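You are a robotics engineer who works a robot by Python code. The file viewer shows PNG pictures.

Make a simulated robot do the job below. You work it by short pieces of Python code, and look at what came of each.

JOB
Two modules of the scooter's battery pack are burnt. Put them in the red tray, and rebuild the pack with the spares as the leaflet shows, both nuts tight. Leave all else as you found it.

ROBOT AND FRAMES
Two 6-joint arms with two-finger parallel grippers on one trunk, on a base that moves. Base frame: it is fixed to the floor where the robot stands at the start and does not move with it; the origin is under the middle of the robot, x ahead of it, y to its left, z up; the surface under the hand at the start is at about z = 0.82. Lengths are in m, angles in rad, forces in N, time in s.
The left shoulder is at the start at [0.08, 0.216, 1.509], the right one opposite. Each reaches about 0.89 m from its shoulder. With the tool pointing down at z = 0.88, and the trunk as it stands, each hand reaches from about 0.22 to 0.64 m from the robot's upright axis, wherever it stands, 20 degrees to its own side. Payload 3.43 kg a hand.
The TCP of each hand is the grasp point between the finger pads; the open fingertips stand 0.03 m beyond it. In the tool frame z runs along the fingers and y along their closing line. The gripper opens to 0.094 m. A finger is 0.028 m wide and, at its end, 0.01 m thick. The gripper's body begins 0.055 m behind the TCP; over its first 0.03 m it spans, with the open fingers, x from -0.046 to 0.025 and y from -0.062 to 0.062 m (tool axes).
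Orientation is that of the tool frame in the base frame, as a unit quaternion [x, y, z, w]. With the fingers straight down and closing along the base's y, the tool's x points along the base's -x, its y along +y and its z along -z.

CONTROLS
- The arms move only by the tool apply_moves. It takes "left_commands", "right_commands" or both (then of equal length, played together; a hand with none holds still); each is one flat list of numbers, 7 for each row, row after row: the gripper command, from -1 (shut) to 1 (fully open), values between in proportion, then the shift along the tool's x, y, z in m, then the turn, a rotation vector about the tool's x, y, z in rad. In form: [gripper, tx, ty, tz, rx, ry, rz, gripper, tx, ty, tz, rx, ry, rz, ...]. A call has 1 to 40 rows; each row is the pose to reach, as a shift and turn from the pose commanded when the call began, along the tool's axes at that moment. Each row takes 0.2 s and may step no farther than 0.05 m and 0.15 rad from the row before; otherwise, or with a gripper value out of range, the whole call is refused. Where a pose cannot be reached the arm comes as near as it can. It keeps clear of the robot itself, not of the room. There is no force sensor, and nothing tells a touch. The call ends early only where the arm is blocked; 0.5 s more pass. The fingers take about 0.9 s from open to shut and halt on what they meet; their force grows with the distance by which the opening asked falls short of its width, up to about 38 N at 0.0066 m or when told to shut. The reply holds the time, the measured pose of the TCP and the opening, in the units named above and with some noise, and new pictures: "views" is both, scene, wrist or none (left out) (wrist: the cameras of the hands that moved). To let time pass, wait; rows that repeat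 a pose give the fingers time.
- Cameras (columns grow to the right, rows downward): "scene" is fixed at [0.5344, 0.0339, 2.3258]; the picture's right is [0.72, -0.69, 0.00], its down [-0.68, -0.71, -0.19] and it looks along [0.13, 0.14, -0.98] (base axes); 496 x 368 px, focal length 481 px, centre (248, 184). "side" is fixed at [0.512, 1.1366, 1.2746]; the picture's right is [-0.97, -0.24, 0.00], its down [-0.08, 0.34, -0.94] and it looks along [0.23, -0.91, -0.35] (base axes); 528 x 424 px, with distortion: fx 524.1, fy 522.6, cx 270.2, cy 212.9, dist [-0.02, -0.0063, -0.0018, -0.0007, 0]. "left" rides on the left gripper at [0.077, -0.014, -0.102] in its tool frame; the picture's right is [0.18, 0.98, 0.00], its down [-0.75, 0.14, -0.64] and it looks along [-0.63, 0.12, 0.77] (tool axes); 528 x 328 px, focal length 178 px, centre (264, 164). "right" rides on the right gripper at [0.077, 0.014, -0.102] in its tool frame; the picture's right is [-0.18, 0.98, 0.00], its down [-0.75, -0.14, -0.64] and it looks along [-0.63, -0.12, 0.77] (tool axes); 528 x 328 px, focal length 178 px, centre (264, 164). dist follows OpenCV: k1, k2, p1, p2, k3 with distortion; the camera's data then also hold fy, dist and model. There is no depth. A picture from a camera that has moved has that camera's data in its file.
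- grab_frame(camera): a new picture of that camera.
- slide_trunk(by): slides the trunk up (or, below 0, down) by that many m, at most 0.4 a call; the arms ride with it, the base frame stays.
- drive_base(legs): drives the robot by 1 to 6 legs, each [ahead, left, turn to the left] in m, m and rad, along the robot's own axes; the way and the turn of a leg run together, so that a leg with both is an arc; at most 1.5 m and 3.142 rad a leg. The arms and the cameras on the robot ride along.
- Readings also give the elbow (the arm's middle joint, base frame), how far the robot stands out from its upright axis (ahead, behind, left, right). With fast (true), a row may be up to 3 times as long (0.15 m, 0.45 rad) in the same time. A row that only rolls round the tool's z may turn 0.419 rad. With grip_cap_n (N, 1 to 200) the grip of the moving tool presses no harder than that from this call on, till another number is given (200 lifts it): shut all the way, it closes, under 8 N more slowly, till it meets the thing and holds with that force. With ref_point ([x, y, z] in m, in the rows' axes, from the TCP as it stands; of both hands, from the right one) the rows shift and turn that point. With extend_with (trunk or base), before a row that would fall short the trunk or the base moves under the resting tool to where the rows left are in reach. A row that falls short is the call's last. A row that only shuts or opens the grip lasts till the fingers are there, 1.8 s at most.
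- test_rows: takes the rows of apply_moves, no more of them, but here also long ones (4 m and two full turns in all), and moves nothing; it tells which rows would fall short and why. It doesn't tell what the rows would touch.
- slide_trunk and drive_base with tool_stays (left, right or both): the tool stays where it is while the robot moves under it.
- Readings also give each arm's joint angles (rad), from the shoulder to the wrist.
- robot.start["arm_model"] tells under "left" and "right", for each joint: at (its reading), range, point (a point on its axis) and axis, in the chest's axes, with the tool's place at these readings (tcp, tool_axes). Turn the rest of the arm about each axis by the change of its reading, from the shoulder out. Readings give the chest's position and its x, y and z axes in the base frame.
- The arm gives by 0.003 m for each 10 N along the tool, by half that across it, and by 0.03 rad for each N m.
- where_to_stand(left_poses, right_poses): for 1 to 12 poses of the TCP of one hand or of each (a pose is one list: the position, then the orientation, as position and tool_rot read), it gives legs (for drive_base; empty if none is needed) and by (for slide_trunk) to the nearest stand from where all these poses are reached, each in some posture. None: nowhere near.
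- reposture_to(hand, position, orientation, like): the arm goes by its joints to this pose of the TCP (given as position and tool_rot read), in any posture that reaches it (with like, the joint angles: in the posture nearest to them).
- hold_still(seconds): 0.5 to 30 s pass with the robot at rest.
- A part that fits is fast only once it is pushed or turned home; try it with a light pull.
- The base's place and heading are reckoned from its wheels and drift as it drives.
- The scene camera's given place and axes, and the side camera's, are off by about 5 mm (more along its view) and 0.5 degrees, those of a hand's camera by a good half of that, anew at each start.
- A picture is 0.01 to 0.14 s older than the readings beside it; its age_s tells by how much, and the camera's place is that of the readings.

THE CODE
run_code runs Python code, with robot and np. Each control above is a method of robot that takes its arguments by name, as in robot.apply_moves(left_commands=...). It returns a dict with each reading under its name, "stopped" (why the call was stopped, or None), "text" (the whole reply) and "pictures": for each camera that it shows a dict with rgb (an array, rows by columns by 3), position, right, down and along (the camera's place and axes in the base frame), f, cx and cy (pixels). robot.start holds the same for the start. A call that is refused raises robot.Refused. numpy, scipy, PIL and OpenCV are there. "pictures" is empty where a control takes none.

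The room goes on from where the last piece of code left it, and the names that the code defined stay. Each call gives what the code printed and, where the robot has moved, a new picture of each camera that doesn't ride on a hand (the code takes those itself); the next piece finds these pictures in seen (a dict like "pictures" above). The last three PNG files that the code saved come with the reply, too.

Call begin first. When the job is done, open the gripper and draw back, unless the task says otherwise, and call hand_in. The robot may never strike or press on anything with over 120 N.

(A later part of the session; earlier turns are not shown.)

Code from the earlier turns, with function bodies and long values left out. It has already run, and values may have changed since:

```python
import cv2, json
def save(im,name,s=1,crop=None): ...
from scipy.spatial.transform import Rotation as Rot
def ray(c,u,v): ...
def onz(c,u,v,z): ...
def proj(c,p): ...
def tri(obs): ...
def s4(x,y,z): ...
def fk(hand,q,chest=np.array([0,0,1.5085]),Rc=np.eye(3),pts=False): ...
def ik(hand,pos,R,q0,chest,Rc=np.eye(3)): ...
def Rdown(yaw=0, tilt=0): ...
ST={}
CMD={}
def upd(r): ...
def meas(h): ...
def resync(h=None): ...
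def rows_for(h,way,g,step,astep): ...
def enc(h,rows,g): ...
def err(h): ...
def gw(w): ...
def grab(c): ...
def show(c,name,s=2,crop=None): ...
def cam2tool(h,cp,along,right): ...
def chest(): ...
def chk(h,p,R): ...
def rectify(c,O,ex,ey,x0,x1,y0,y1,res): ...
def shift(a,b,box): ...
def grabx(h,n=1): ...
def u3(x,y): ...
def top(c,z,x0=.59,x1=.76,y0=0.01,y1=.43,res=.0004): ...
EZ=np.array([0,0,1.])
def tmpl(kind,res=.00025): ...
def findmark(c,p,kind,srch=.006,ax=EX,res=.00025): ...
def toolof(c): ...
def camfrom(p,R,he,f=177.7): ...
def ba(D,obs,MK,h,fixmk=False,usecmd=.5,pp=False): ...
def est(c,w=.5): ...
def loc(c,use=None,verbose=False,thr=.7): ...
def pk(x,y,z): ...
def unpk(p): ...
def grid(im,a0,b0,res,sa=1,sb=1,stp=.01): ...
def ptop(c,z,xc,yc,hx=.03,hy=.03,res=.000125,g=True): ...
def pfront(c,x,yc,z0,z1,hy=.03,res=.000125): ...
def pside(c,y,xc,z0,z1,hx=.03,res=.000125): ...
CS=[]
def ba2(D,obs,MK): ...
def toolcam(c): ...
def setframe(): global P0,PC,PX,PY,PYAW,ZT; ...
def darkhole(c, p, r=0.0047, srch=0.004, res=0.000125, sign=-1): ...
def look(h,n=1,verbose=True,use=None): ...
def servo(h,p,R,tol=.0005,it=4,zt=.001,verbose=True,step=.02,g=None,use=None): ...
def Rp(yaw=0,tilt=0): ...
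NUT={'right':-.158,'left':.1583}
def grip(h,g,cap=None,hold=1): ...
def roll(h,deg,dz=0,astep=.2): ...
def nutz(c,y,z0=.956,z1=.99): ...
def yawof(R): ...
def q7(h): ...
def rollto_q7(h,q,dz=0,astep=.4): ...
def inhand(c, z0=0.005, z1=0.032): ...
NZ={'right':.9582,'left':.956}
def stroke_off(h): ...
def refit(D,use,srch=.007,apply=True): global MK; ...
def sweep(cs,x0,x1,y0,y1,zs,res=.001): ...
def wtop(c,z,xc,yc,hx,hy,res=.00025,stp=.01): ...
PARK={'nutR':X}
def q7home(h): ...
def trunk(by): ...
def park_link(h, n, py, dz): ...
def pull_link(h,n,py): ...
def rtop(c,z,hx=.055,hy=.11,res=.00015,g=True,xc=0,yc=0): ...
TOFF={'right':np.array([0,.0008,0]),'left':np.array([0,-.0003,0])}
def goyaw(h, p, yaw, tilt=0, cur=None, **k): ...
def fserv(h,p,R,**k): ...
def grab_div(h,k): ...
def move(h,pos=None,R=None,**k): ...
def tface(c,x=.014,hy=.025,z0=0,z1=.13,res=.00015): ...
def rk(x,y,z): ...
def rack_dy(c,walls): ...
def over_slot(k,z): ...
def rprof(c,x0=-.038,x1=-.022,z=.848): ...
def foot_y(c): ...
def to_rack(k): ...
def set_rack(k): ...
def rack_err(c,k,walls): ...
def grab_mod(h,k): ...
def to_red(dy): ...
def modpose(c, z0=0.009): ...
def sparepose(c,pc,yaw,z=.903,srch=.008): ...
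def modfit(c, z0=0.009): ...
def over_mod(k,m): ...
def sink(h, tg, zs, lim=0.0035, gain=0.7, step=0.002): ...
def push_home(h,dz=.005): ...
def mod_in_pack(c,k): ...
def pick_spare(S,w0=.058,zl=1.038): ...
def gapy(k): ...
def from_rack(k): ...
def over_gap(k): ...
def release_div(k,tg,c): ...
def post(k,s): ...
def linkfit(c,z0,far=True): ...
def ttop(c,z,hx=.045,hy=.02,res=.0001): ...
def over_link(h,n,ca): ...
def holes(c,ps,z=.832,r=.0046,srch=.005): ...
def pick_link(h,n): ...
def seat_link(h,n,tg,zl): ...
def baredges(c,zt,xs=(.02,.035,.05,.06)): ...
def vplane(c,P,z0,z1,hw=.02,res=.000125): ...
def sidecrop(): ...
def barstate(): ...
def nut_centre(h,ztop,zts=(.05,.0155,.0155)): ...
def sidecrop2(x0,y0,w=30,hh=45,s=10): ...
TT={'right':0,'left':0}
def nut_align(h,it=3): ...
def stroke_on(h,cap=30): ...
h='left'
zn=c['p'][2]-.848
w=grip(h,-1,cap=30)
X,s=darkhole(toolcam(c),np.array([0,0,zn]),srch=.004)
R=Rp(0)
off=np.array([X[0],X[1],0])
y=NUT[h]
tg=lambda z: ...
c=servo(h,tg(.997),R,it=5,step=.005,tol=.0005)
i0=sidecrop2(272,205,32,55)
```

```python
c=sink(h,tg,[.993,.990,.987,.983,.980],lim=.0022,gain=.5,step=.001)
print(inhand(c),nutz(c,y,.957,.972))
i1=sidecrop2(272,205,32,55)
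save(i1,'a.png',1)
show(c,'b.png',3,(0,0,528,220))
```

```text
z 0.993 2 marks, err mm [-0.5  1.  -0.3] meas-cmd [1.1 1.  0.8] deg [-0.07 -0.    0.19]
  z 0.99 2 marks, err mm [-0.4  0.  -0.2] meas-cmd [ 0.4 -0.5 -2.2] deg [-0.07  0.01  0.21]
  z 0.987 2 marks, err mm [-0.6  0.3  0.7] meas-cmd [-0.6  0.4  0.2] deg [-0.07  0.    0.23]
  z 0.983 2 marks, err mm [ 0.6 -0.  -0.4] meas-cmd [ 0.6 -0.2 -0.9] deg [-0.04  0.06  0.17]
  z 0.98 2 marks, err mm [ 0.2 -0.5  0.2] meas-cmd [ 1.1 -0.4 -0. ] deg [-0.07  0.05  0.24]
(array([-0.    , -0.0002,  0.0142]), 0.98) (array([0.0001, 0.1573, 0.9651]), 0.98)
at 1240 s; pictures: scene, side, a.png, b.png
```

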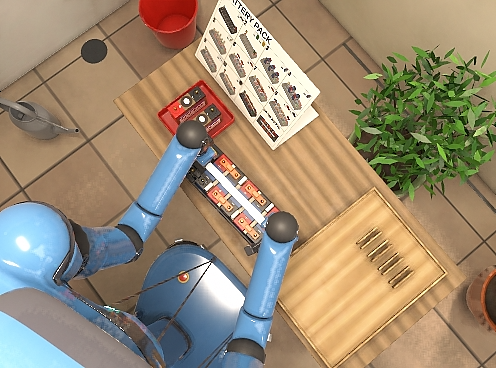

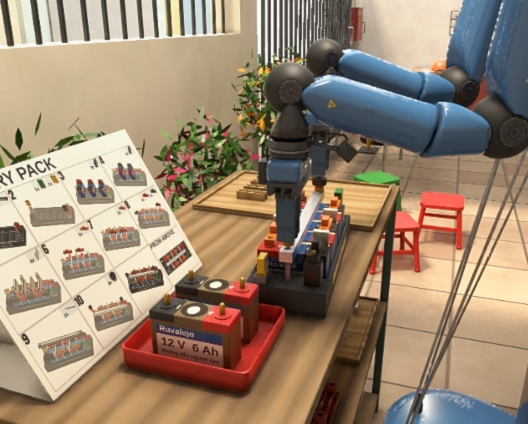

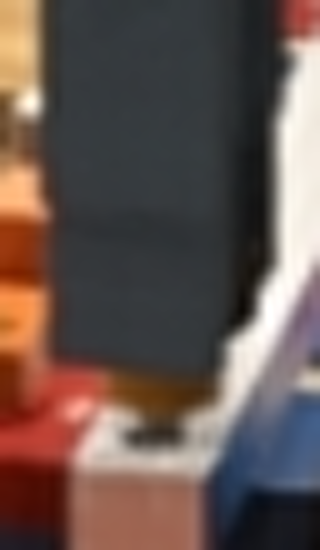

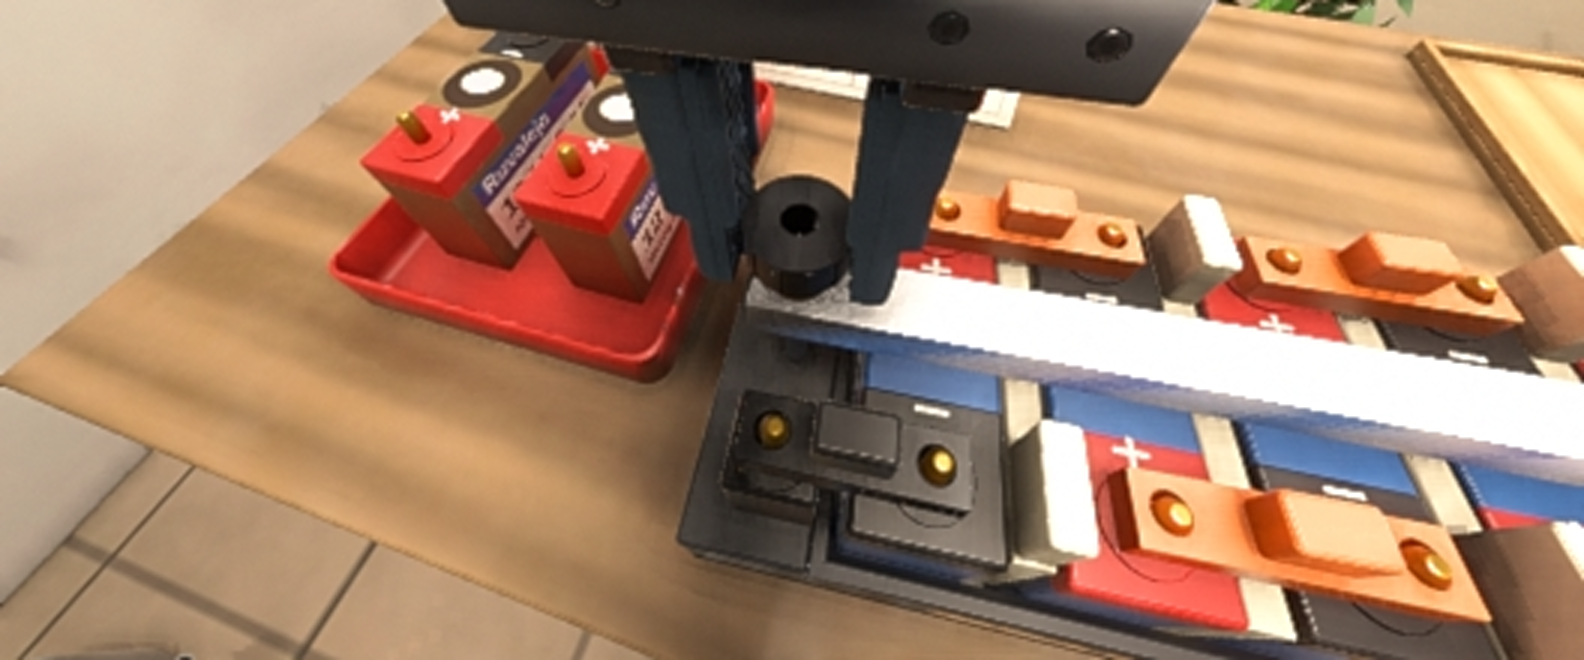

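```python
c=sink(h,tg,[.9775,.9755],lim=.002,gain=.5,step=.001)
print(inhand(c),nutz(c,y,.957,.967),q7(h))
TT[h]+=rollto_q7(h,-2.9,-.0008,.2)
print('turn',TT,err(h))
grip(h,gw(.042))
rollto_q7(h,q7home(h));move(h,R=Rp(0),quiet=True)
c=look(h,2);z=nutz(c,y,.957,.967);print(z)
assert .959<z[0][2]<.9635
NZ[h]=z[0][2]
ims=[sidecrop2(272,205,32,55)]
for i in range(2):
    c=stroke_on(h);ims.append(sidecrop2(272,205,32,55))
save(np.hstack(ims),'a.png',1);show(c,'b.png',3,(0,0,528,220))
```

```text
z 0.9775 2 marks, err mm [-0.1 -0.1  0.2] meas-cmd [ 0.9  0.3 -0. ] deg [-0.07 -0.01  0.17]
  z 0.9755 2 marks, err mm [-0.1 -0.1  2.2] meas-cmd [0.7 0.3 2.1] deg [-0.08 -0.03  0.17]
held up
(array([-0.    , -0.0002,  0.0141]), 0.98) (array([0.    , 0.1579, 0.9622]), 0.98) -0.229
turn {'right': np.float64(-1133.4251103277945), 'left': np.float64(-153.03702707944288)} (array([0.0011, 0.0002, 0.0024]), array([0.0019, 0.0005, 0.0065]))
loc [1, 3] res 0.05 tcp [0.6669 0.3845 0.9752] -cmd mm [-0.8  1.   0.6] deg [ 0.04  0.04 -0.01]
(array([0.    , 0.1578, 0.9615]), 0.98)
turn -486 w 0.0291 err [ 0.5 -0.4 -0.3] [-0.0005  0.0019 -0.0003] open [ 0.001   0.0044 -0.0027] nut before [0.     0.1579 0.9615] after (array([0.0001, 0.1577, 0.9601]), 0.98) 2 deg [0.06 0.04 0.08]
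turn -818 w 0.029 err [ 1.5  0.7 -0.3] [-0.0005  0.0019 -0.0003] open [-0.0005  0.0019 -0.0008] nut before [0.0001 0.1577 0.96  ] after (array([0.0001, 0.1574, 0.9588]), 0.98) 2 deg [ 0.18 -0.01  0.02]
at 1277 s; pictures: scene, side, a.png, b.png
```

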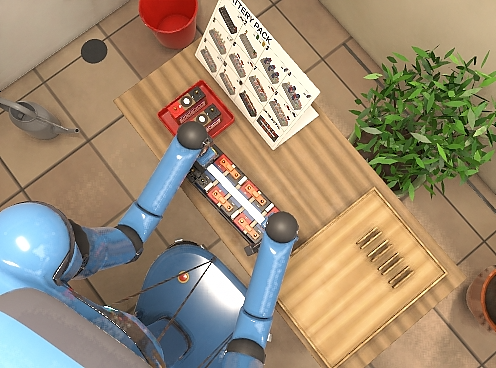

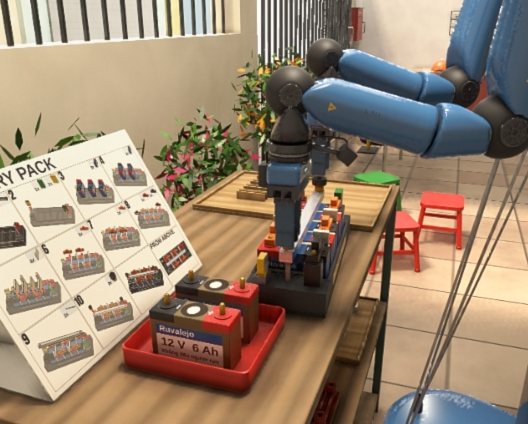

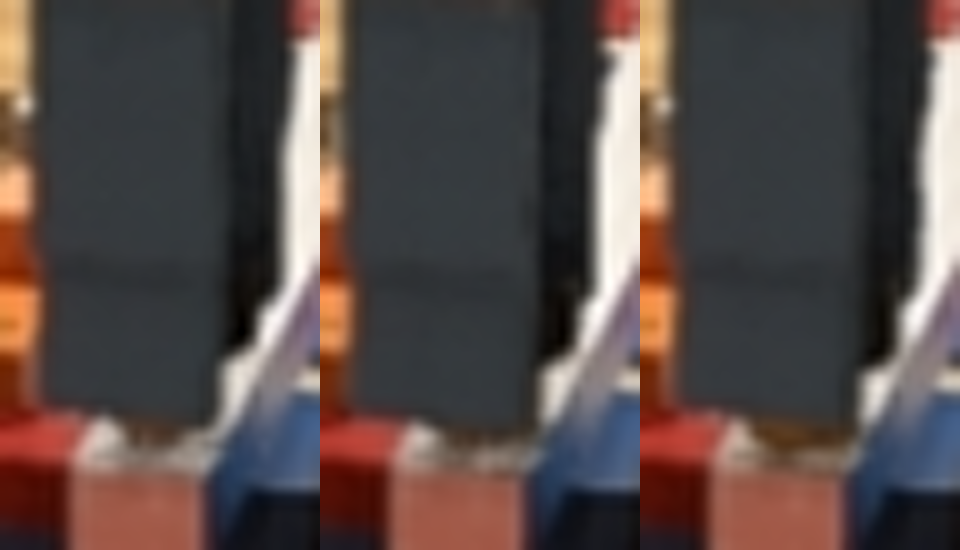

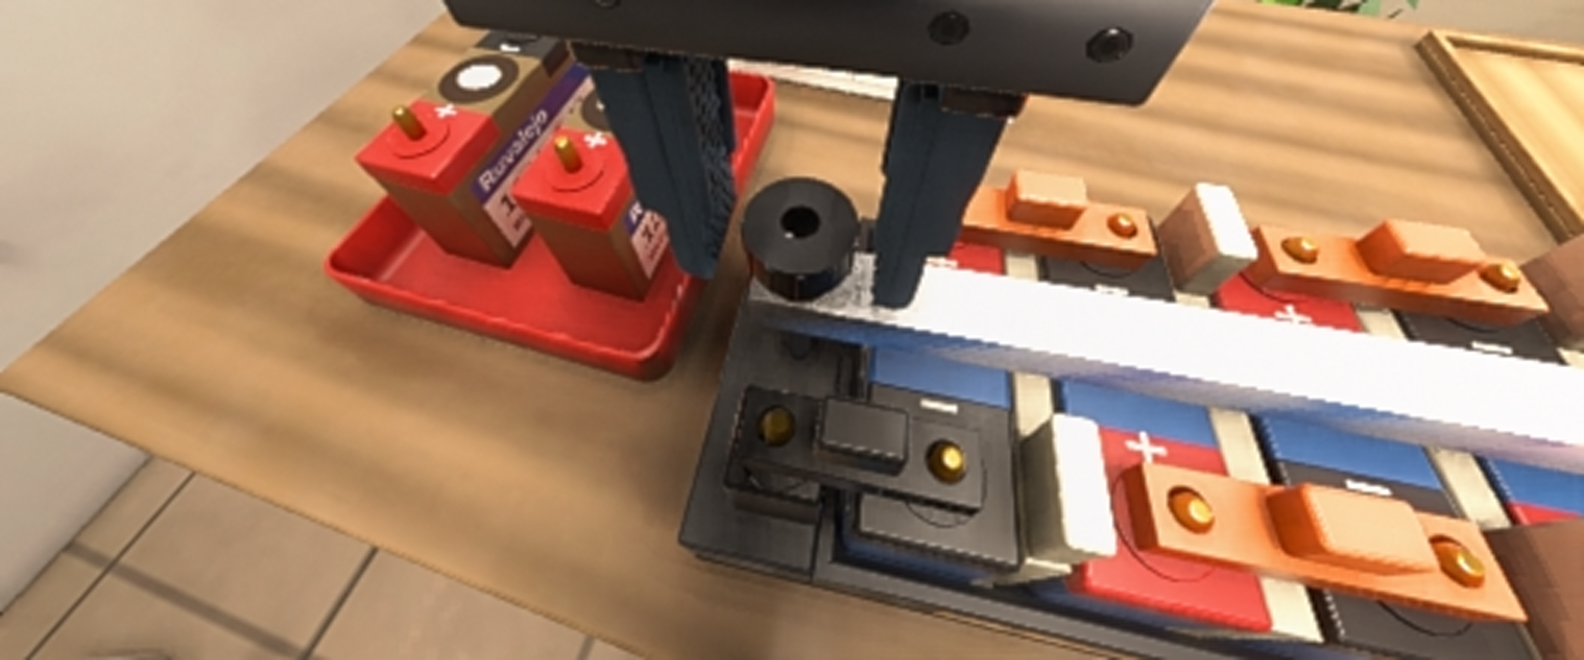

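```python
c=stroke_on('left')
def packpose(hw):
    c=look(hw,2,verbose=False);return c
def tighten(h,n=11,step=30,cap=200,watch=None,start=True,lim=.012):
    s=1 if h=='right' else -1
    if start:
        c,X,e=nut_align(h);print('nut',X,'align',np.round(e*1e3,1))
        rollto_q7(h,-2.9*s)
        w=grip(h,-1,cap=cap);print('w',w)
        move(h,d=-EZ*.0005,quiet=True)
    ref=grab('side')['rgb'].astype(np.float32)[280:320,235:335].mean(2)
    for i in range(n):
        if q7(h)*s+np.radians(step)>2.95: break
        q0=q7(h);roll(h,-step,-.00125*step/360,.15);TT[h]-=step
        e=err(h);cur=grab('side')['rgb'].astype(np.float32)[280:320,235:335].mean(2)
        sh=cv2.phaseCorrelate(ref,cur)[0]
        print(round(TT[h]),'dq7',round(np.degrees(q7(h)-q0),1),'lag',np.round(e[1],4),'pos',np.round(e[0]*1e3,1),'w',ST[h+'_grip_width'],'pack px',np.round(sh,2))
        if abs(e[1][2])>lim or np.hypot(*sh)>.6: break
tighten('left')
```

```text
turn -1150 w 0.0298 err [ 0.7  0.5 -1.2] [ 0.0015  0.0024 -0.0017] open [ 0.0015  0.0024 -0.0037] nut before [0.0001 0.1574 0.9588] after (array([0.0001, 0.1577, 0.9577]), 0.98) 2 deg [ 0.07  0.07 -0.02]
nut [0.0001 0.1575 0.9575] align [-0.9 -1.1 -0.3]
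w 0.0279
-1180 dq7 -29.8 lag [ 0.0016  0.0058 -0.0022] pos [ 0.5 -2.1  0. ] w 0.0279 pack px [ 0.05 -0.01]
-1210 dq7 -30.0 lag [0.001  0.0017 0.0002] pos [ 0.2 -1.1 -1.3] w 0.0279 pack px [0.05 0.01]
-1240 dq7 -29.9 lag [ 0.0028 -0.      0.0004] pos [ 0.2 -0.9  0. ] w 0.0279 pack px [ 0.01 -0.02]
-1270 dq7 -30.0 lag [ 0.0037 -0.0025  0.0029] pos [-1.1 -1.5 -1.4] w 0.0279 pack px [ 0.04 -0.01]
-1300 dq7 -30.3 lag [ 0.0029 -0.0034 -0.0016] pos [-2.3 -1.  -1.2] w 0.0279 pack px [ 0.03 -0.02]
-1330 dq7 -29.9 lag [-0.002  -0.004   0.0046] pos [-1.9 -0.4 -0.9] w 0.0279 pack px [ 0.03 -0.02]
-1360 dq7 -30.1 lag [-0.0025 -0.0014  0.0016] pos [-2.1 -0.1 -0.5] w 0.0279 pack px [0.03 0.02]
-1390 dq7 -30.1 lag [-0.0027 -0.0007  0.0029] pos [-1.2  1.6  0.2] w 0.0279 pack px [ 0.03 -0.03]
-1420 dq7 -29.8 lag [-0.0014 -0.0014  0.0061] pos [-1.2  1.1 -1. ] w 0.0279 pack px [ 0.06 -0.02]
-1450 dq7 -30.3 lag [-0.0027  0.0008 -0.0015] pos [0.6 0.8 0.1] w 0.0279 pack px [-0.04 -0.04]
-1480 dq7 -29.7 lag [-0.001   0.0039  0.0003] pos [ 2.4  0.2 -1.2] w 0.0279 pack px [ 0.03 -0.03]
at 1309 s; pictures: scene, side
```

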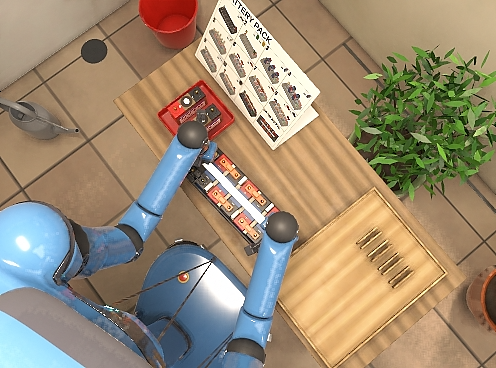

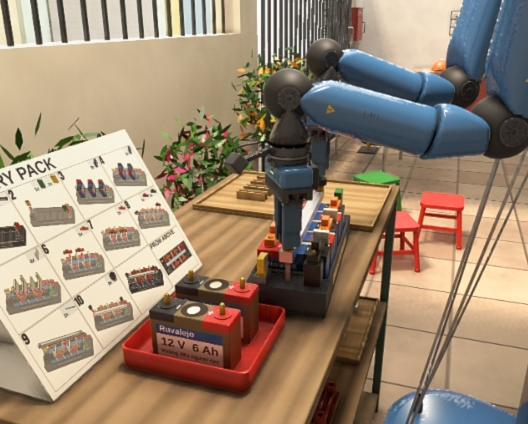

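```python
def regrip(h):
    grip(h,gw(.042));rollto_q7(h,q7home(h),.0005);move(h,R=Rp(0),quiet=True)
    c=look(h,2,verbose=False);z=nutz(c,NUT[h],.955,.961);print('nut',z,'deg',np.round(np.degrees(Rot.from_matrix(c['R']@Rp(0).T).as_rotvec()),2),'tcp-cmd',np.round((c['p']-CMD[h][0])*1e3,1));return c,z
c,z=regrip('left');NZ['left']=z[0][2]
tighten('left',step=20,n=16)
```

```text
nut (array([0.0001, 0.1576, 0.957 ]), 0.98) deg [0.02 0.06 0.14] tcp-cmd [-0.6 -0.4 -0.3]
nut [0.0001 0.1576 0.957 ] align [0.3 0.4 0.7]
w 0.0295
-1500 dq7 -20.1 lag [ 0.002  -0.0004  0.0006] pos [-0.3  0.3 -0.1] w 0.0295 pack px [0.02 0.03]
-1520 dq7 -19.7 lag [ 0.0019 -0.0007  0.0042] pos [-0.4  0.2 -0.1] w 0.0295 pack px [ 0.01 -0.02]
-1540 dq7 -20.0 lag [ 0.0017 -0.001   0.0047] pos [-0.5  0.2 -0. ] w 0.0295 pack px [-0.    0.01]
-1560 dq7 -19.9 lag [0.     0.     0.0048] pos [-0.6  0.1 -0.1] w 0.0295 pack px [-0.   -0.01]
-1580 dq7 -20.2 lag [0.     0.     0.0055] pos [-0.7  0.2  0. ] w 0.0295 pack px [-0.02 -0.  ]
-1600 dq7 -20.1 lag [ 0.001  -0.0017  0.003 ] pos [-0.7  0.5 -0.2] w 0.0285 pack px [-0.05 -0.01]
-1620 dq7 -19.3 lag [ 0.0007 -0.0019  0.0132] pos [-0.6  0.5 -0.2] w 0.0281 pack px [-0.01 -0.02]
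at 1323 s; pictures: scene, side
```

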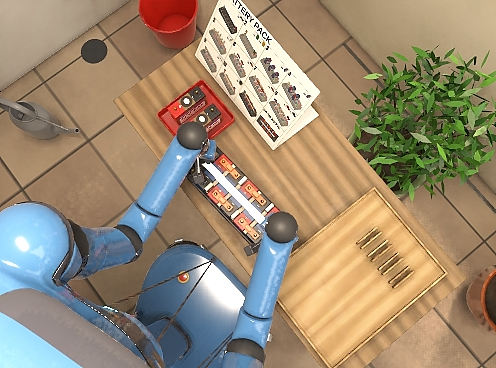

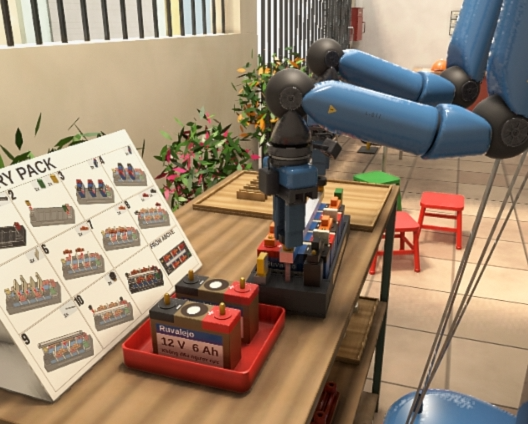

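```python
tighten('left',step=8,n=10,start=False,lim=.045)
```

```text
-1628 dq7 -8.2 lag [-0.0014 -0.0025  0.0118] pos [-0.5  0.6 -0.1] w 0.028 pack px [-0.08  0.02]
-1636 dq7 -7.9 lag [-0.002  -0.0004  0.0156] pos [-0.5  0.6 -0.2] w 0.028 pack px [-0.08  0.01]
-1644 dq7 -8.1 lag [-0.004  -0.0005  0.0131] pos [-0.4  0.6 -0.2] w 0.028 pack px [-0.04 -0.01]
-1652 dq7 -7.9 lag [-0.002  -0.0001  0.016 ] pos [-0.3  0.6 -0.1] w 0.028 pack px [-0.01  0.02]
-1660 dq7 -7.7 lag [-0.004   0.      0.0216] pos [-0.3  0.6 -0.1] w 0.0276 pack px [-0.01  0.01]
-1668 dq7 -7.9 lag [-0.004   0.0003  0.021 ] pos [-0.2  0.5 -0.1] w 0.0276 pack px [0.   0.01]
-1676 dq7 -7.4 lag [-0.0034  0.0046  0.034 ] pos [ 2.2 -1.9 -0.8] w 0.0281 pack px [0.   0.01]
-1684 dq7 -8.7 lag [-0.0024 -0.0015  0.0214] pos [ 0.4 -0.9  0.4] w 0.0293 pack px [-0.01 -0.03]
-1692 dq7 -8.4 lag [-0.0031 -0.0033  0.0126] pos [ 0.5 -1.1  0.4] w 0.0296 pack px [ 0.02 -0.04]
-1700 dq7 -8.1 lag [-0.0026 -0.0012  0.0112] pos [ 0.  -0.8  0.4] w 0.0297 pack px [0.02 0.05]
at 1328 s; pictures: scene, side
```

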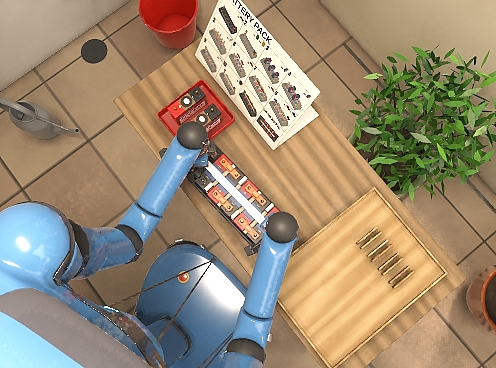

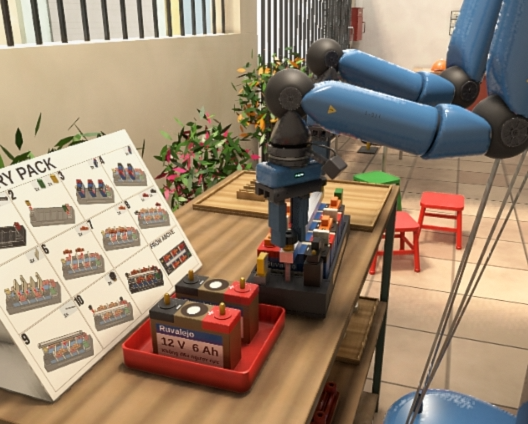

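```python
tighten('left',step=7,n=15,start=False,lim=.05)
```

```text
-1707 dq7 -7.5 lag [-0.0026 -0.001   0.0078] pos [ 0.  -0.8  0.3] w 0.0291 pack px [-0.03 -0.02]
-1714 dq7 -6.6 lag [-0.0001 -0.0045  0.0119] pos [-0.5 -0.2  0.5] w 0.0279 pack px [-0.03 -0.01]
-1721 dq7 -5.9 lag [-0.0021 -0.0034  0.0311] pos [-0.3 -0.2  0.5] w 0.0281 pack px [-0.03 -0.04]
-1728 dq7 -7.4 lag [-0.0044  0.0006  0.0266] pos [-0.3 -0.1  0.5] w 0.0291 pack px [-0.02  0.  ]
-1735 dq7 -7.2 lag [-0.0044  0.0009  0.0212] pos [-0.2 -1.6 -0.6] w 0.0295 pack px [0.01 0.01]
-1742 dq7 -7.6 lag [-0.0015  0.0013  0.0099] pos [-0.3 -1.2 -0.5] w 0.0298 pack px [0.02 0.01]
-1749 dq7 -6.9 lag [-0.0028  0.0028  0.009 ] pos [-0.2 -1.8 -0.5] w 0.0292 pack px [ 0.01 -0.03]
-1756 dq7 -7.7 lag [ 0.0013 -0.0015 -0.0005] pos [-0.2 -1.1 -0.6] w 0.0282 pack px [-0.04 -0.02]
-1763 dq7 -5.5 lag [ 0.0028 -0.0004  0.0251] pos [-0.3  0.2 -0.6] w 0.028 pack px [-0.04 -0.05]
-1770 dq7 -6.8 lag [0.0017 0.0011 0.0289] pos [-0.1  0.2 -0.5] w 0.0291 pack px [-0.03 -0.08]
-1777 dq7 -7.6 lag [ 0.001  -0.0017  0.0151] pos [ 0.9 -0.8  0.3] w 0.0295 pack px [-0.04 -0.04]
-1784 dq7 -7.3 lag [ 0.0027 -0.0009  0.011 ] pos [ 1.1 -0.6  0.2] w 0.0299 pack px [-0.03 -0.1 ]
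-1791 dq7 -7.3 lag [ 0.0053 -0.002   0.0062] pos [ 1.1 -0.7  0.2] w 0.0295 pack px [-0.05 -0.07]
-1798 dq7 -6.9 lag [0.0019 0.0007 0.01  ] pos [ 0.9 -0.9  0.2] w 0.0289 pack px [-0.03 -0.06]
-1805 dq7 -6.5 lag [0.     0.     0.0176] pos [ 1.1 -0.8  0.2] w 0.0278 pack px [-0.03 -0.05]
at 1337 s; pictures: scene, side
```

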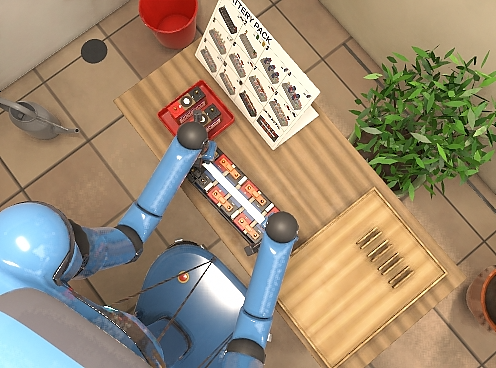

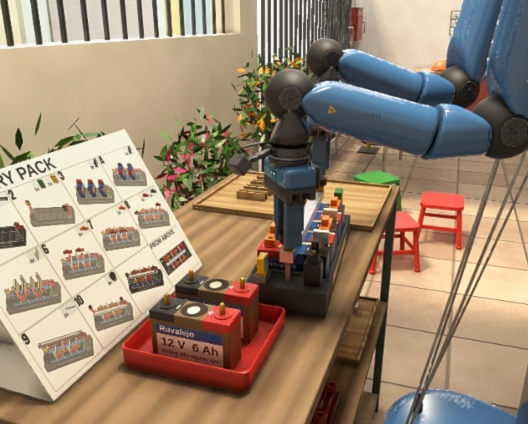

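```python
c,z=regrip('left');show(c,'a.png',3,(0,0,528,220))
move('left',d=EZ*.03,step=.008,quiet=True)
h='right';NZ[h]=.9567
c=servo(h,pk(0,NUT[h]+.001,NZ[h]+.015)-Rp(0)@TOFF[h],Rp(0),it=2,step=.008,tol=.0008,zt=.0015)
tighten('right',step=30,n=11)
```

```text
nut (array([0.0001, 0.1572, 0.9564]), 0.98) deg [0.14 0.06 0.02] tcp-cmd [-0.2  0.4 -0.3]
  servo 2 marks, err mm [ 0.3  1.4 -3.9] deg [ 0.07 -0.11  0.07]
  servo 2 marks, err mm [-0.1  0.9 -1.3] deg [ 0.07 -0.13  0.04]
  servo 2 marks, err mm [ 0.2 -0.5  0.6] deg [ 0.07 -0.13  0.02]
nut [ 0.0002 -0.1566  0.9565] align [-0.2  0.6 -0.6]
w 0.0287
-1163 dq7 30.2 lag [ 0.0012 -0.0062  0.0015] pos [ 1.9  0.7 -0.8] w 0.0287 pack px [ 0.04 -0.01]
-1193 dq7 30.0 lag [-0.0023 -0.0055 -0.0037] pos [ 1.7  0.6 -0.8] w 0.0287 pack px [ 0.03 -0.02]
-1223 dq7 30.1 lag [-0.0077 -0.0067 -0.0012] pos [ 1.5  0.6 -0.8] w 0.0286 pack px [ 0.   -0.01]
-1253 dq7 29.8 lag [-0.0047 -0.0037  0.0032] pos [-0.8 -0.9 -1.5] w 0.0288 pack px [-0.02 -0.03]
-1283 dq7 30.1 lag [-0.0029 -0.0034 -0.0027] pos [-1.  -0.8 -1.5] w 0.0288 pack px [ 0.01 -0.02]
-1313 dq7 29.7 lag [-0.002  -0.0003  0.0053] pos [-1.1 -0.7 -1.5] w 0.0287 pack px [ 0.04 -0.02]
-1343 dq7 30.1 lag [-0.0013 -0.0099  0.0035] pos [-0.8 -0.6 -1.4] w 0.028 pack px [-0.   -0.07]
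-1373 dq7 30.1 lag [-0.0041 -0.0048  0.0026] pos [-0.8 -0.6 -1.4] w 0.028 pack px [ 0.04 -0.04]
-1403 dq7 30.0 lag [-0.0068 -0.0024  0.0016] pos [-0.7 -0.5 -1.4] w 0.028 pack px [ 0.01 -0.01]
-1433 dq7 30.1 lag [-0.0068  0.0023 -0.0012] pos [-0.6 -0.5 -1.4] w 0.028 pack px [ 0.05 -0.04]
-1463 dq7 29.7 lag [0.     0.     0.0036] pos [ 1.   0.6 -0.8] w 0.0279 pack px [-0.01 -0.03]
at 1361 s; pictures: scene, side, a.png
```

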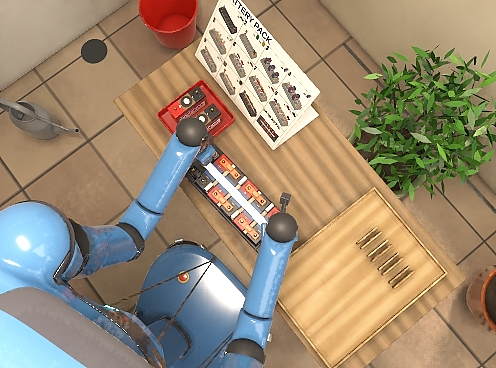

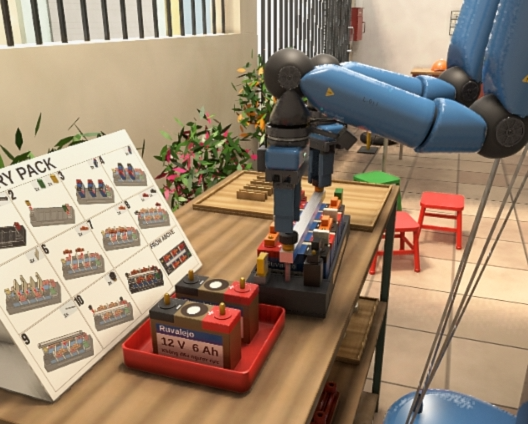

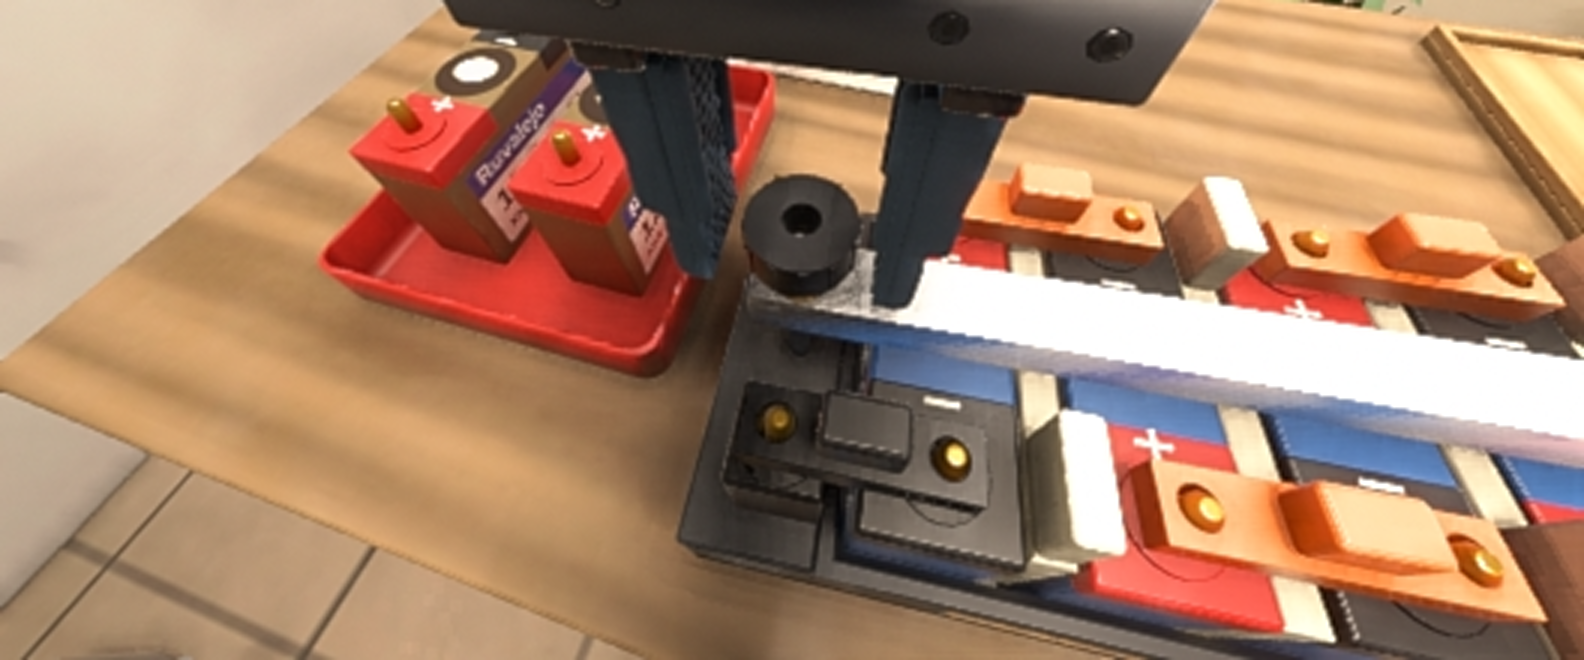

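```python
c,z=regrip('right');NZ['right']=max(z[0][2],.9563)
tighten('right',step=20,n=16,lim=.011)
```

```text
nut (array([ 0.0002, -0.1566,  0.9552]), 0.97) deg [ 0.03 -0.04 -0.02] tcp-cmd [ 0.3  1.7 -3.3]
nut [ 0.0002 -0.1566  0.9551] align [-0.1  0.3 -0.1]
w 0.0295
-1483 dq7 19.7 lag [-0.0042 -0.0038  0.0116] pos [-1.   0.8  0.7] w 0.0295 pack px [0.04 0.  ]
at 1370 s; pictures: scene, side
```

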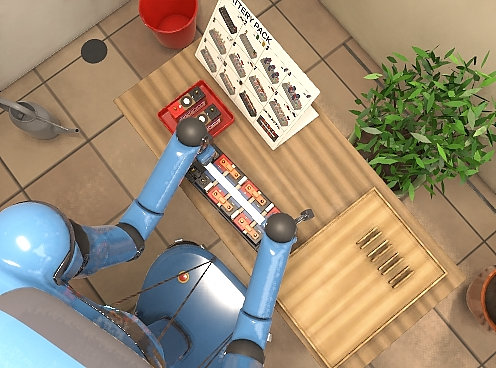

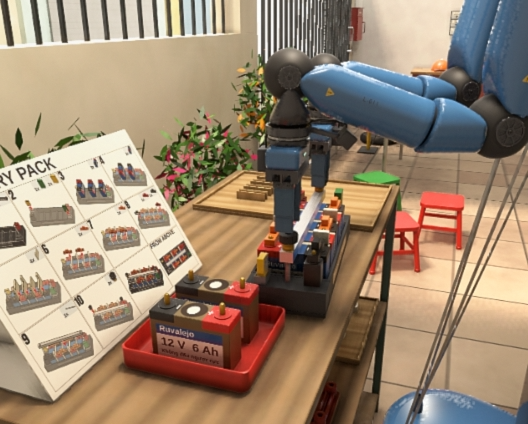

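```python
tighten('right',step=9,n=24,start=False,lim=.05)
```

```text
-1492 dq7 8.9 lag [-0.0049 -0.0075  0.0103] pos [-2.   1.2  1.3] w 0.0295 pack px [ 0.01 -0.02]
-1501 dq7 8.9 lag [-0.0051 -0.0051  0.0095] pos [-2.2  1.4  1.2] w 0.0293 pack px [ 0. -0.]
-1510 dq7 9.1 lag [-0.0011 -0.0039  0.0065] pos [-2.1  1.5  1.3] w 0.0278 pack px [ 0.01 -0.  ]
-1519 dq7 8.1 lag [-0.0021 -0.0056  0.0295] pos [-0.8  3.1  0.2] w 0.0286 pack px [0.01 0.03]
-1528 dq7 9.2 lag [ 0.0001 -0.0045  0.0205] pos [-1.   1.2  0.6] w 0.0295 pack px [-0.01 -0.02]
-1537 dq7 9.4 lag [-0.0002 -0.0045  0.0121] pos [0.8 0.  0.3] w 0.0298 pack px [ 0.   -0.04]
-1546 dq7 9.4 lag [ 0.     -0.0072  0.0058] pos [ 0.8 -0.1  0.3] w 0.0292 pack px [ 0. -0.]
-1555 dq7 9.0 lag [-0.0006 -0.0072  0.0081] pos [0.7 0.3 0.3] w 0.028 pack px [0.02 0.01]
-1564 dq7 7.9 lag [-0.0025 -0.0086  0.0261] pos [0.8 0.  0.4] w 0.0282 pack px [-0.02 -0.02]
-1573 dq7 9.2 lag [-0.0072 -0.004   0.0219] pos [0.9 0.  0.4] w 0.0294 pack px [ 0.01 -0.04]
-1582 dq7 9.9 lag [-0.0035 -0.0053  0.0073] pos [ 0.9 -0.2  0.3] w 0.0298 pack px [ 0.01 -0.02]
-1591 dq7 8.7 lag [-0.005  -0.0033  0.01  ] pos [ 0.9 -0.3  0.2] w 0.0294 pack px [ 0.03 -0.03]
-1600 dq7 9.3 lag [-0.0025 -0.0037  0.0045] pos [ 0.  -0.4 -0.6] w 0.028 pack px [0.02 0.01]
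-1609 dq7 7.5 lag [-0.0036 -0.0017  0.0291] pos [-0.1 -0.4 -0.6] w 0.0281 pack px [0.   0.01]
-1618 dq7 9.6 lag [ 0.0014 -0.0038  0.0204] pos [ 0.  -0.1 -0.6] w 0.0297 pack px [-0.01 -0.02]
-1627 dq7 9.6 lag [ 0.0005 -0.0019  0.0105] pos [ 0.4  0.4 -0.4] w 0.0297 pack px [ 0.02 -0.  ]
-1636 dq7 9.2 lag [ 0.0004 -0.002   0.007 ] pos [-0.1  0.2 -0.5] w 0.0292 pack px [ 0.01 -0.01]
-1645 dq7 9.1 lag [0.    0.    0.004] pos [-0.4  0.6 -0.2] w 0.028 pack px [ 0.01 -0.03]
-1654 dq7 7.8 lag [ 0.0002 -0.006   0.0246] pos [-0.6  0.6 -0.1] w 0.0284 pack px [0.01 0.01]
-1663 dq7 9.4 lag [-0.0002 -0.004   0.0177] pos [0.1 0.7 0. ] w 0.0294 pack px [-0.    0.01]
-1672 dq7 9.3 lag [-0.0025 -0.0037  0.0123] pos [-1.6  2.2  1.7] w 0.0298 pack px [-0.01  0.02]
-1681 dq7 9.4 lag [-0.0035 -0.0075  0.0056] pos [0.1 0.7 1.2] w 0.0293 pack px [-0.01 -0.03]
-1690 dq7 8.9 lag [-0.0011 -0.0039  0.0084] pos [0.6 0.6 1.3] w 0.0278 pack px [ 0.   -0.04]
-1699 dq7 7.9 lag [-0.0014 -0.0038  0.0295] pos [-0.1  2.4  1.3] w 0.0285 pack px [-0.01  0.02]
at 1388 s; pictures: scene, side
```

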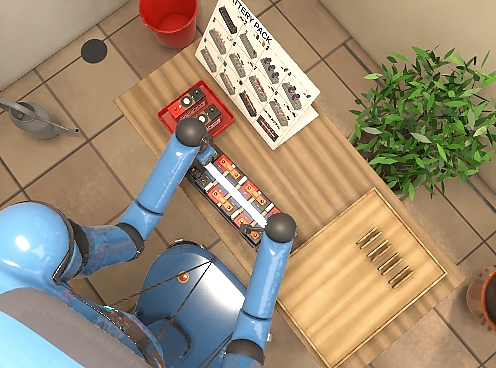

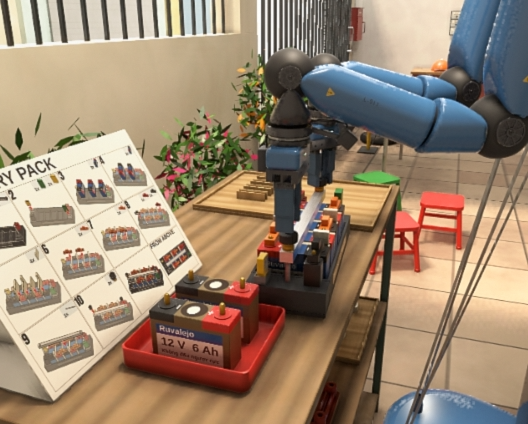

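```python
c,z=regrip('right');show(c,'a.png',3,(0,0,528,220))
move('right',d=EZ*.03,step=.008,quiet=True)
h='left';NZ[h]=.9566
c=servo(h,pk(0,.1576,NZ[h]+.015)-Rp(0)@TOFF[h],Rp(0),it=2,step=.008,tol=.0008,zt=.0015)
c,X,e=nut_align(h);print(X,e)
rollto_q7(h,1.0)
print(grip(h,-1,cap=200))
tighten('left',step=9,n=16,start=False,lim=.05)
```

```text
nut (array([ 0.0001, -0.157 ,  0.9555]), 0.97) deg [-0.09 -0.28 -0.01] tcp-cmd [-0.4  0.4 -2.2]
  servo 2 marks, err mm [ 0.4 -1.1 -0.1] deg [ 0.14  0.1  -0.03]
  servo 2 marks, err mm [-0.3  1.2 -0.2] deg [ 0.16  0.1  -0.04]
  servo 2 marks, err mm [ 0.  -0.2  0.3] deg [ 0.12  0.06 -0.08]
[0.0001 0.1575 0.9567] [ 0.      0.0001 -0.0003]
0.0289
-1814 dq7 -8.1 lag [-0.0013  0.0062  0.019 ] pos [ 1.2 -0.9  0.1] w 0.0297 pack px [0.01 0.02]
-1823 dq7 -9.4 lag [ 0.0009 -0.0018  0.015 ] pos [-0.  -0.1 -0.8] w 0.0295 pack px [-0.    0.01]
-1832 dq7 -9.1 lag [ 0.0026 -0.0011  0.0091] pos [ 1.  -0.8 -0. ] w 0.0292 pack px [0.02 0.02]
-1841 dq7 -8.7 lag [0.     0.     0.0156] pos [ 0.8 -0.9  0. ] w 0.0278 pack px [ 0.04 -0.03]
-1850 dq7 -8.7 lag [0.002  0.0004 0.0213] pos [ 1.3 -0.4 -0. ] w 0.0286 pack px [ 0.02 -0.01]
-1859 dq7 -9.0 lag [ 0.0003 -0.002   0.0215] pos [ 0.9 -0.2  0.2] w 0.0295 pack px [-0.01 -0.01]
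-1868 dq7 -9.7 lag [-0.0001  0.002   0.0076] pos [-0.4 -0.6 -0.2] w 0.0296 pack px [ 0.03 -0.03]
-1877 dq7 -8.8 lag [-0.     -0.002   0.0106] pos [ 1.5 -0.8  1. ] w 0.029 pack px [0.03 0.01]
-1886 dq7 -8.8 lag [-0.002   0.0002  0.0135] pos [ 1.9 -0.9  1.1] w 0.0282 pack px [ 0.02 -0.  ]
-1895 dq7 -8.4 lag [-0.0039  0.0007  0.0234] pos [ 2.3 -0.5  0.8] w 0.029 pack px [ 0.05 -0.01]
-1904 dq7 -9.1 lag [-0.0029 -0.0034  0.0251] pos [ 1.9 -0.7  0.9] w 0.0296 pack px [ 0.04 -0.03]
-1913 dq7 -9.3 lag [-0.0038  0.0013  0.0156] pos [ 2.1 -0.6 -0. ] w 0.0297 pack px [ 0.05 -0.04]
-1922 dq7 -9.6 lag [-0.0008 -0.0018  0.01  ] pos [ 0.2 -0.7  0.4] w 0.0292 pack px [0.01 0.01]
-1931 dq7 -8.8 lag [-0.0027 -0.0008  0.0149] pos [ 0.9 -0.9  1.2] w 0.0278 pack px [-0.   -0.01]
-1940 dq7 -8.3 lag [-0.0028 -0.0006  0.0242] pos [ 1.  -1.2  1.4] w 0.0287 pack px [ 0.02 -0.01]
-1949 dq7 -9.3 lag [-0.0032  0.0024  0.0171] pos [ 0.9 -1.1  1.5] w 0.0297 pack px [0.06 0.01]
at 1409 s; pictures: scene, side, a.png
```

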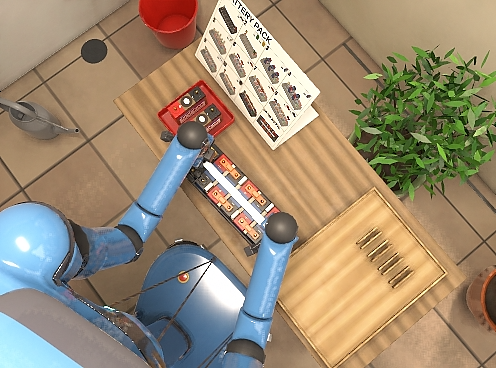

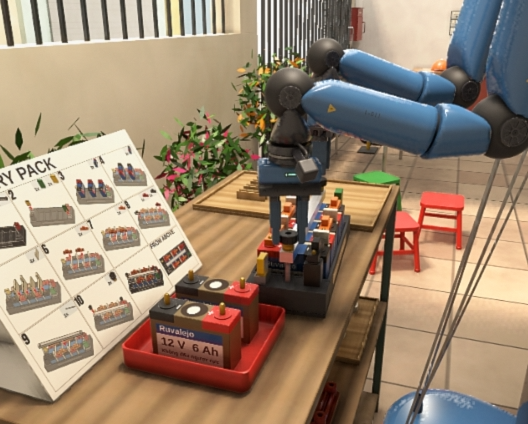

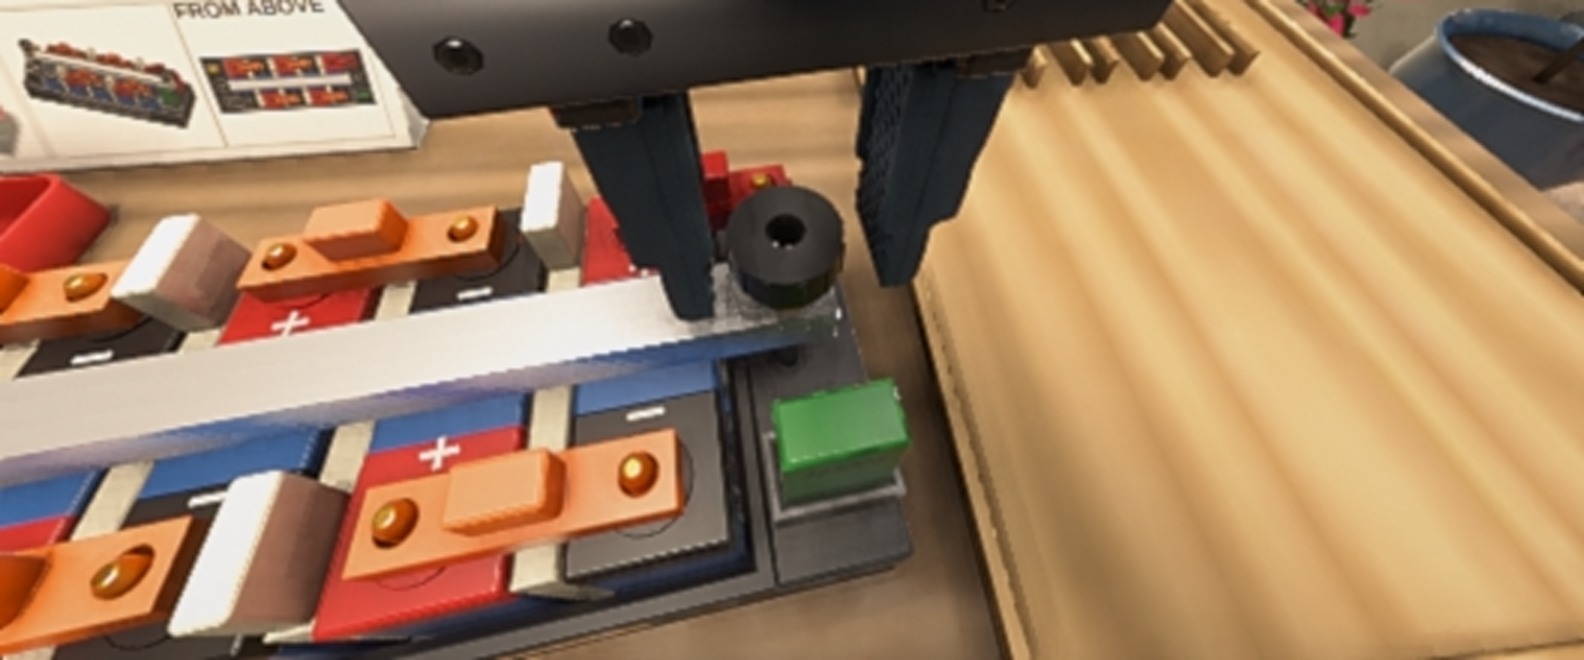

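```python
c,z=regrip('left')
move('left',d=EZ*.035,step=.008,quiet=True)
move('left',(0.55,0.50,1.01),quiet=True,step=.03,g=1)
move('right',(0.58,-0.10,1.01),quiet=True,step=.03,g=1)
now=np.mean([grab('side')['rgb'] for i in range(6)],0).astype(np.uint8)
print(type(CS), CS.keys() if isinstance(CS,dict) else len(CS))
old=robot.start['pictures']['side']['rgb']
f=lambda a:cv2.resize(a[165:325,235:365],None,fx=5,fy=5,interpolation=cv2.INTER_CUBIC)
save(np.hstack([f(old),f(now)]),'a.png',1)
cand=[]
for k,v in list(globals().items()):
    vs=v if isinstance(v,(list,tuple)) else [v]
    for i,x in enumerate(vs):
        if isinstance(x,dict) and 'rgb' in x and 'h' in x:
            r=x.get('raw',x)
            if 't' in r and r['t']<200: cand.append((r['t'],k,i,r['h'],np.round(unpk(r['tool'][0]),3).tolist()))
for x in sorted(cand): print(x)
```

```text
nut (array([0.0001, 0.1575, 0.9571]), 0.98) deg [ 0.03 -0.04  0.14] tcp-cmd [0.1 0.3 0.9]
<class 'list'> 3
(34.7, 'CL', 0, 'left', [0.035, -0.077, 1.028])
(34.7, 'D', 0, 'left', [0.035, -0.077, 1.028])
(34.7, 'DL', 0, 'left', [0.035, -0.077, 1.028])
(35.8, 'CL', 1, 'left', [0.021, -0.006, 1.019])
(35.8, 'D', 1, 'left', [0.021, -0.006, 1.019])
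(35.8, 'DL', 1, 'left', [0.021, -0.006, 1.019])
(36.9, 'CL', 2, 'left', [0.025, 0.086, 1.016])
(36.9, 'D', 2, 'left', [0.025, 0.086, 1.016])
(36.9, 'DL', 2, 'left', [0.025, 0.086, 1.016])
(38.4, 'CL', 3, 'left', [0.026, 0.086, 1.019])
(38.4, 'D', 3, 'left', [0.026, 0.086, 1.019])
(38.4, 'DL', 3, 'left', [0.026, 0.086, 1.019])
(40.1, 'CL', 4, 'left', [0.002, 0.044, 1.02])
(40.1, 'D', 4, 'left', [0.002, 0.044, 1.02])
(40.1, 'DL', 4, 'left', [0.002, 0.044, 1.02])
(41.4, 'CL', 5, 'left', [0.004, -0.055, 1.02])
(41.4, 'D', 5, 'left', [0.004, -0.055, 1.02])
(41.4, 'DL', 5, 'left', [0.004, -0.055, 1.02])
(43.1, 'CL', 6, 'left', [-0.017, -0.004, 1.02])
(43.1, 'D', 6, 'left', [-0.017, -0.004, 1.02])
(43.1, 'DL', 6, 'left', [-0.017, -0.004, 1.02])
(45.6, 'CL', 7, 'left', [0.025, -0.025, 1.02])
(45.6, 'D', 7, 'left', [0.025, -0.025, 1.02])
(45.6, 'DL', 7, 'left', [0.025, -0.025, 1.02])
(48.2, 'CL', 8, 'left', [0.024, -0.024, 1.02])
(48.2, 'D', 8, 'left', [0.024, -0.024, 1.02])
(48.2, 'DL', 8, 'left', [0.024, -0.024, 1.02])
(49.8, 'CL', 9, 'left', [0.004, -0.056, 1.02])
(49.8, 'D', 9, 'left', [0.004, -0.056, 1.02])
(49.8, 'DL', 9, 'left', [0.004, -0.056, 1.02])
(51.2, 'CL', 10, 'left', [0.005, 0.045, 1.021])
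(51.2, 'D', 10, 'left', [0.005, 0.045, 1.021])
(51.2, 'DL', 10, 'left', [0.005, 0.045, 1.021])
(52.8, 'CL', 11, 'left', [-0.017, -0.004, 1.021])
(52.8, 'D', 11, 'left', [-0.017, -0.004, 1.021])
(52.8, 'DL', 11, 'left', [-0.017, -0.004, 1.021])
(55.4, 'CL', 12, 'left', [0.023, 0.024, 1.018])
(55.4, 'D', 12, 'left', [0.023, 0.024, 1.018])
(55.4, 'DL', 12, 'left', [0.023, 0.024, 1.018])
(57.0, 'CL', 13, 'left', [0.025, -0.004, 1.0])
(57.0, 'D', 13, 'left', [0.025, -0.004, 1.0])
(57.0, 'DL', 13, 'left', [0.025, -0.004, 1.0])
(58.1, 'CL', 14, 'left', [0.045, -0.003, 1.042])
(58.1, 'D', 14, 'left', [0.045, -0.003, 1.042])
(58.1, 'DL', 14, 'left', [0.045, -0.003, 1.042])
(60.0, 'CS', 0, 'left', [-0.026, -0.006, 1.0])
(61.4, 'CS', 1, 'left', [-0.025, 0.135, 0.996])
(63.7, 'CS', 2, 'left', [-0.025, -0.126, 0.996])
(69.9, 'CR', 0, 'right', [0.024, -0.144, 1.021])
(69.9, 'D', 15, 'right', [0.024, -0.144, 1.021])
(69.9, 'DR', 0, 'right', [0.024, -0.144, 1.021])
(71.0, 'CR', 1, 'right', [0.023, -0.064, 1.021])
(71.0, 'D', 16, 'right', [0.023, -0.064, 1.021])
(71.0, 'DR', 1, 'right', [0.023, -0.064, 1.021])
(72.2, 'CR', 2, 'right', [0.023, 0.017, 1.02])
(72.2, 'D', 17, 'right', [0.023, 0.017, 1.02])
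(72.2, 'DR', 2, 'right', [0.023, 0.017, 1.02])
(73.9, 'CR', 3, 'right', [0.025, -0.044, 1.02])
(73.9, 'D', 18, 'right', [0.025, -0.044, 1.02])
(73.9, 'DR', 3, 'right', [0.025, -0.044, 1.02])
(75.4, 'CR', 4, 'right', [0.005, -0.054, 1.019])
(75.4, 'D', 19, 'right', [0.005, -0.054, 1.019])
(75.4, 'DR', 4, 'right', [0.005, -0.054, 1.019])
(76.4, 'CR', 5, 'right', [0.008, -0.122, 1.022])
(76.4, 'D', 20, 'right', [0.008, -0.122, 1.022])
(76.4, 'DR', 5, 'right', [0.008, -0.122, 1.022])
(78.4, 'CR', 6, 'right', [-0.016, -0.054, 1.022])
(78.4, 'D', 21, 'right', [-0.016, -0.054, 1.022])
(78.4, 'DR', 6, 'right', [-0.016, -0.054, 1.022])
(81.9, 'CR', 7, 'right', [0.025, -0.073, 1.021])
(81.9, 'D', 22, 'right', [0.025, -0.073, 1.021])
(81.9, 'DR', 7, 'right', [0.025, -0.073, 1.021])
(83.9, 'CR', 8, 'right', [0.024, -0.044, 1.02])
(83.9, 'D', 23, 'right', [0.024, -0.044, 1.02])
(83.9, 'DR', 8, 'right', [0.024, -0.044, 1.02])
(85.6, 'CR', 9, 'right', [0.002, -0.055, 1.022])
(85.6, 'D', 24, 'right', [0.002, -0.055, 1.022])
(85.6, 'DR', 9, 'right', [0.002, -0.055, 1.022])
(86.8, 'CR', 10, 'right', [0.001, 0.028, 1.019])
(86.8, 'D', 25, 'right', [0.001, 0.028, 1.019])
(86.8, 'DR', 10, 'right', [0.001, 0.028, 1.019])
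(88.4, 'CR', 11, 'right', [-0.016, -0.025, 1.021])
(88.4, 'D', 26, 'right', [-0.016, -0.025, 1.021])
(88.4, 'DR', 11, 'right', [-0.016, -0.025, 1.021])
(90.0, 'CR', 12, 'right', [0.004, -0.024, 1.019])
(90.0, 'D', 27, 'right', [0.004, -0.024, 1.019])
(90.0, 'DR', 12, 'right', [0.004, -0.024, 1.019])
(92.7, 'CR', 13, 'right', [0.024, -0.053, 0.999])
(92.7, 'D', 28, 'right', [0.024, -0.053, 0.999])
(92.7, 'DR', 13, 'right', [0.024, -0.053, 0.999])
(94.0, 'CR', 14, 'right', [0.043, -0.053, 1.042])
(94.0, 'D', 29, 'right', [0.043, -0.053, 1.042])
(94.0, 'DR', 14, 'right', [0.043, -0.053, 1.042])
(187.9, 'DD', 0, 'right', [0.025, -0.125, 1.02])
(189.0, 'DD', 1, 'right', [0.023, -0.055, 1.02])
(190.0, 'DD', 2, 'right', [0.025, -0.007, 1.02])
(191.7, 'DD', 3, 'right', [0.025, -0.057, 1.019])
(193.3, 'DD', 4, 'right', [0.004, -0.056, 1.018])
(196.9, 'DD', 5, 'right', [0.026, -0.077, 1.02])
(198.7, 'DD', 6, 'right', [0.003, -0.095, 1.02])
at 1417 s; pictures: scene, side, a.png
```

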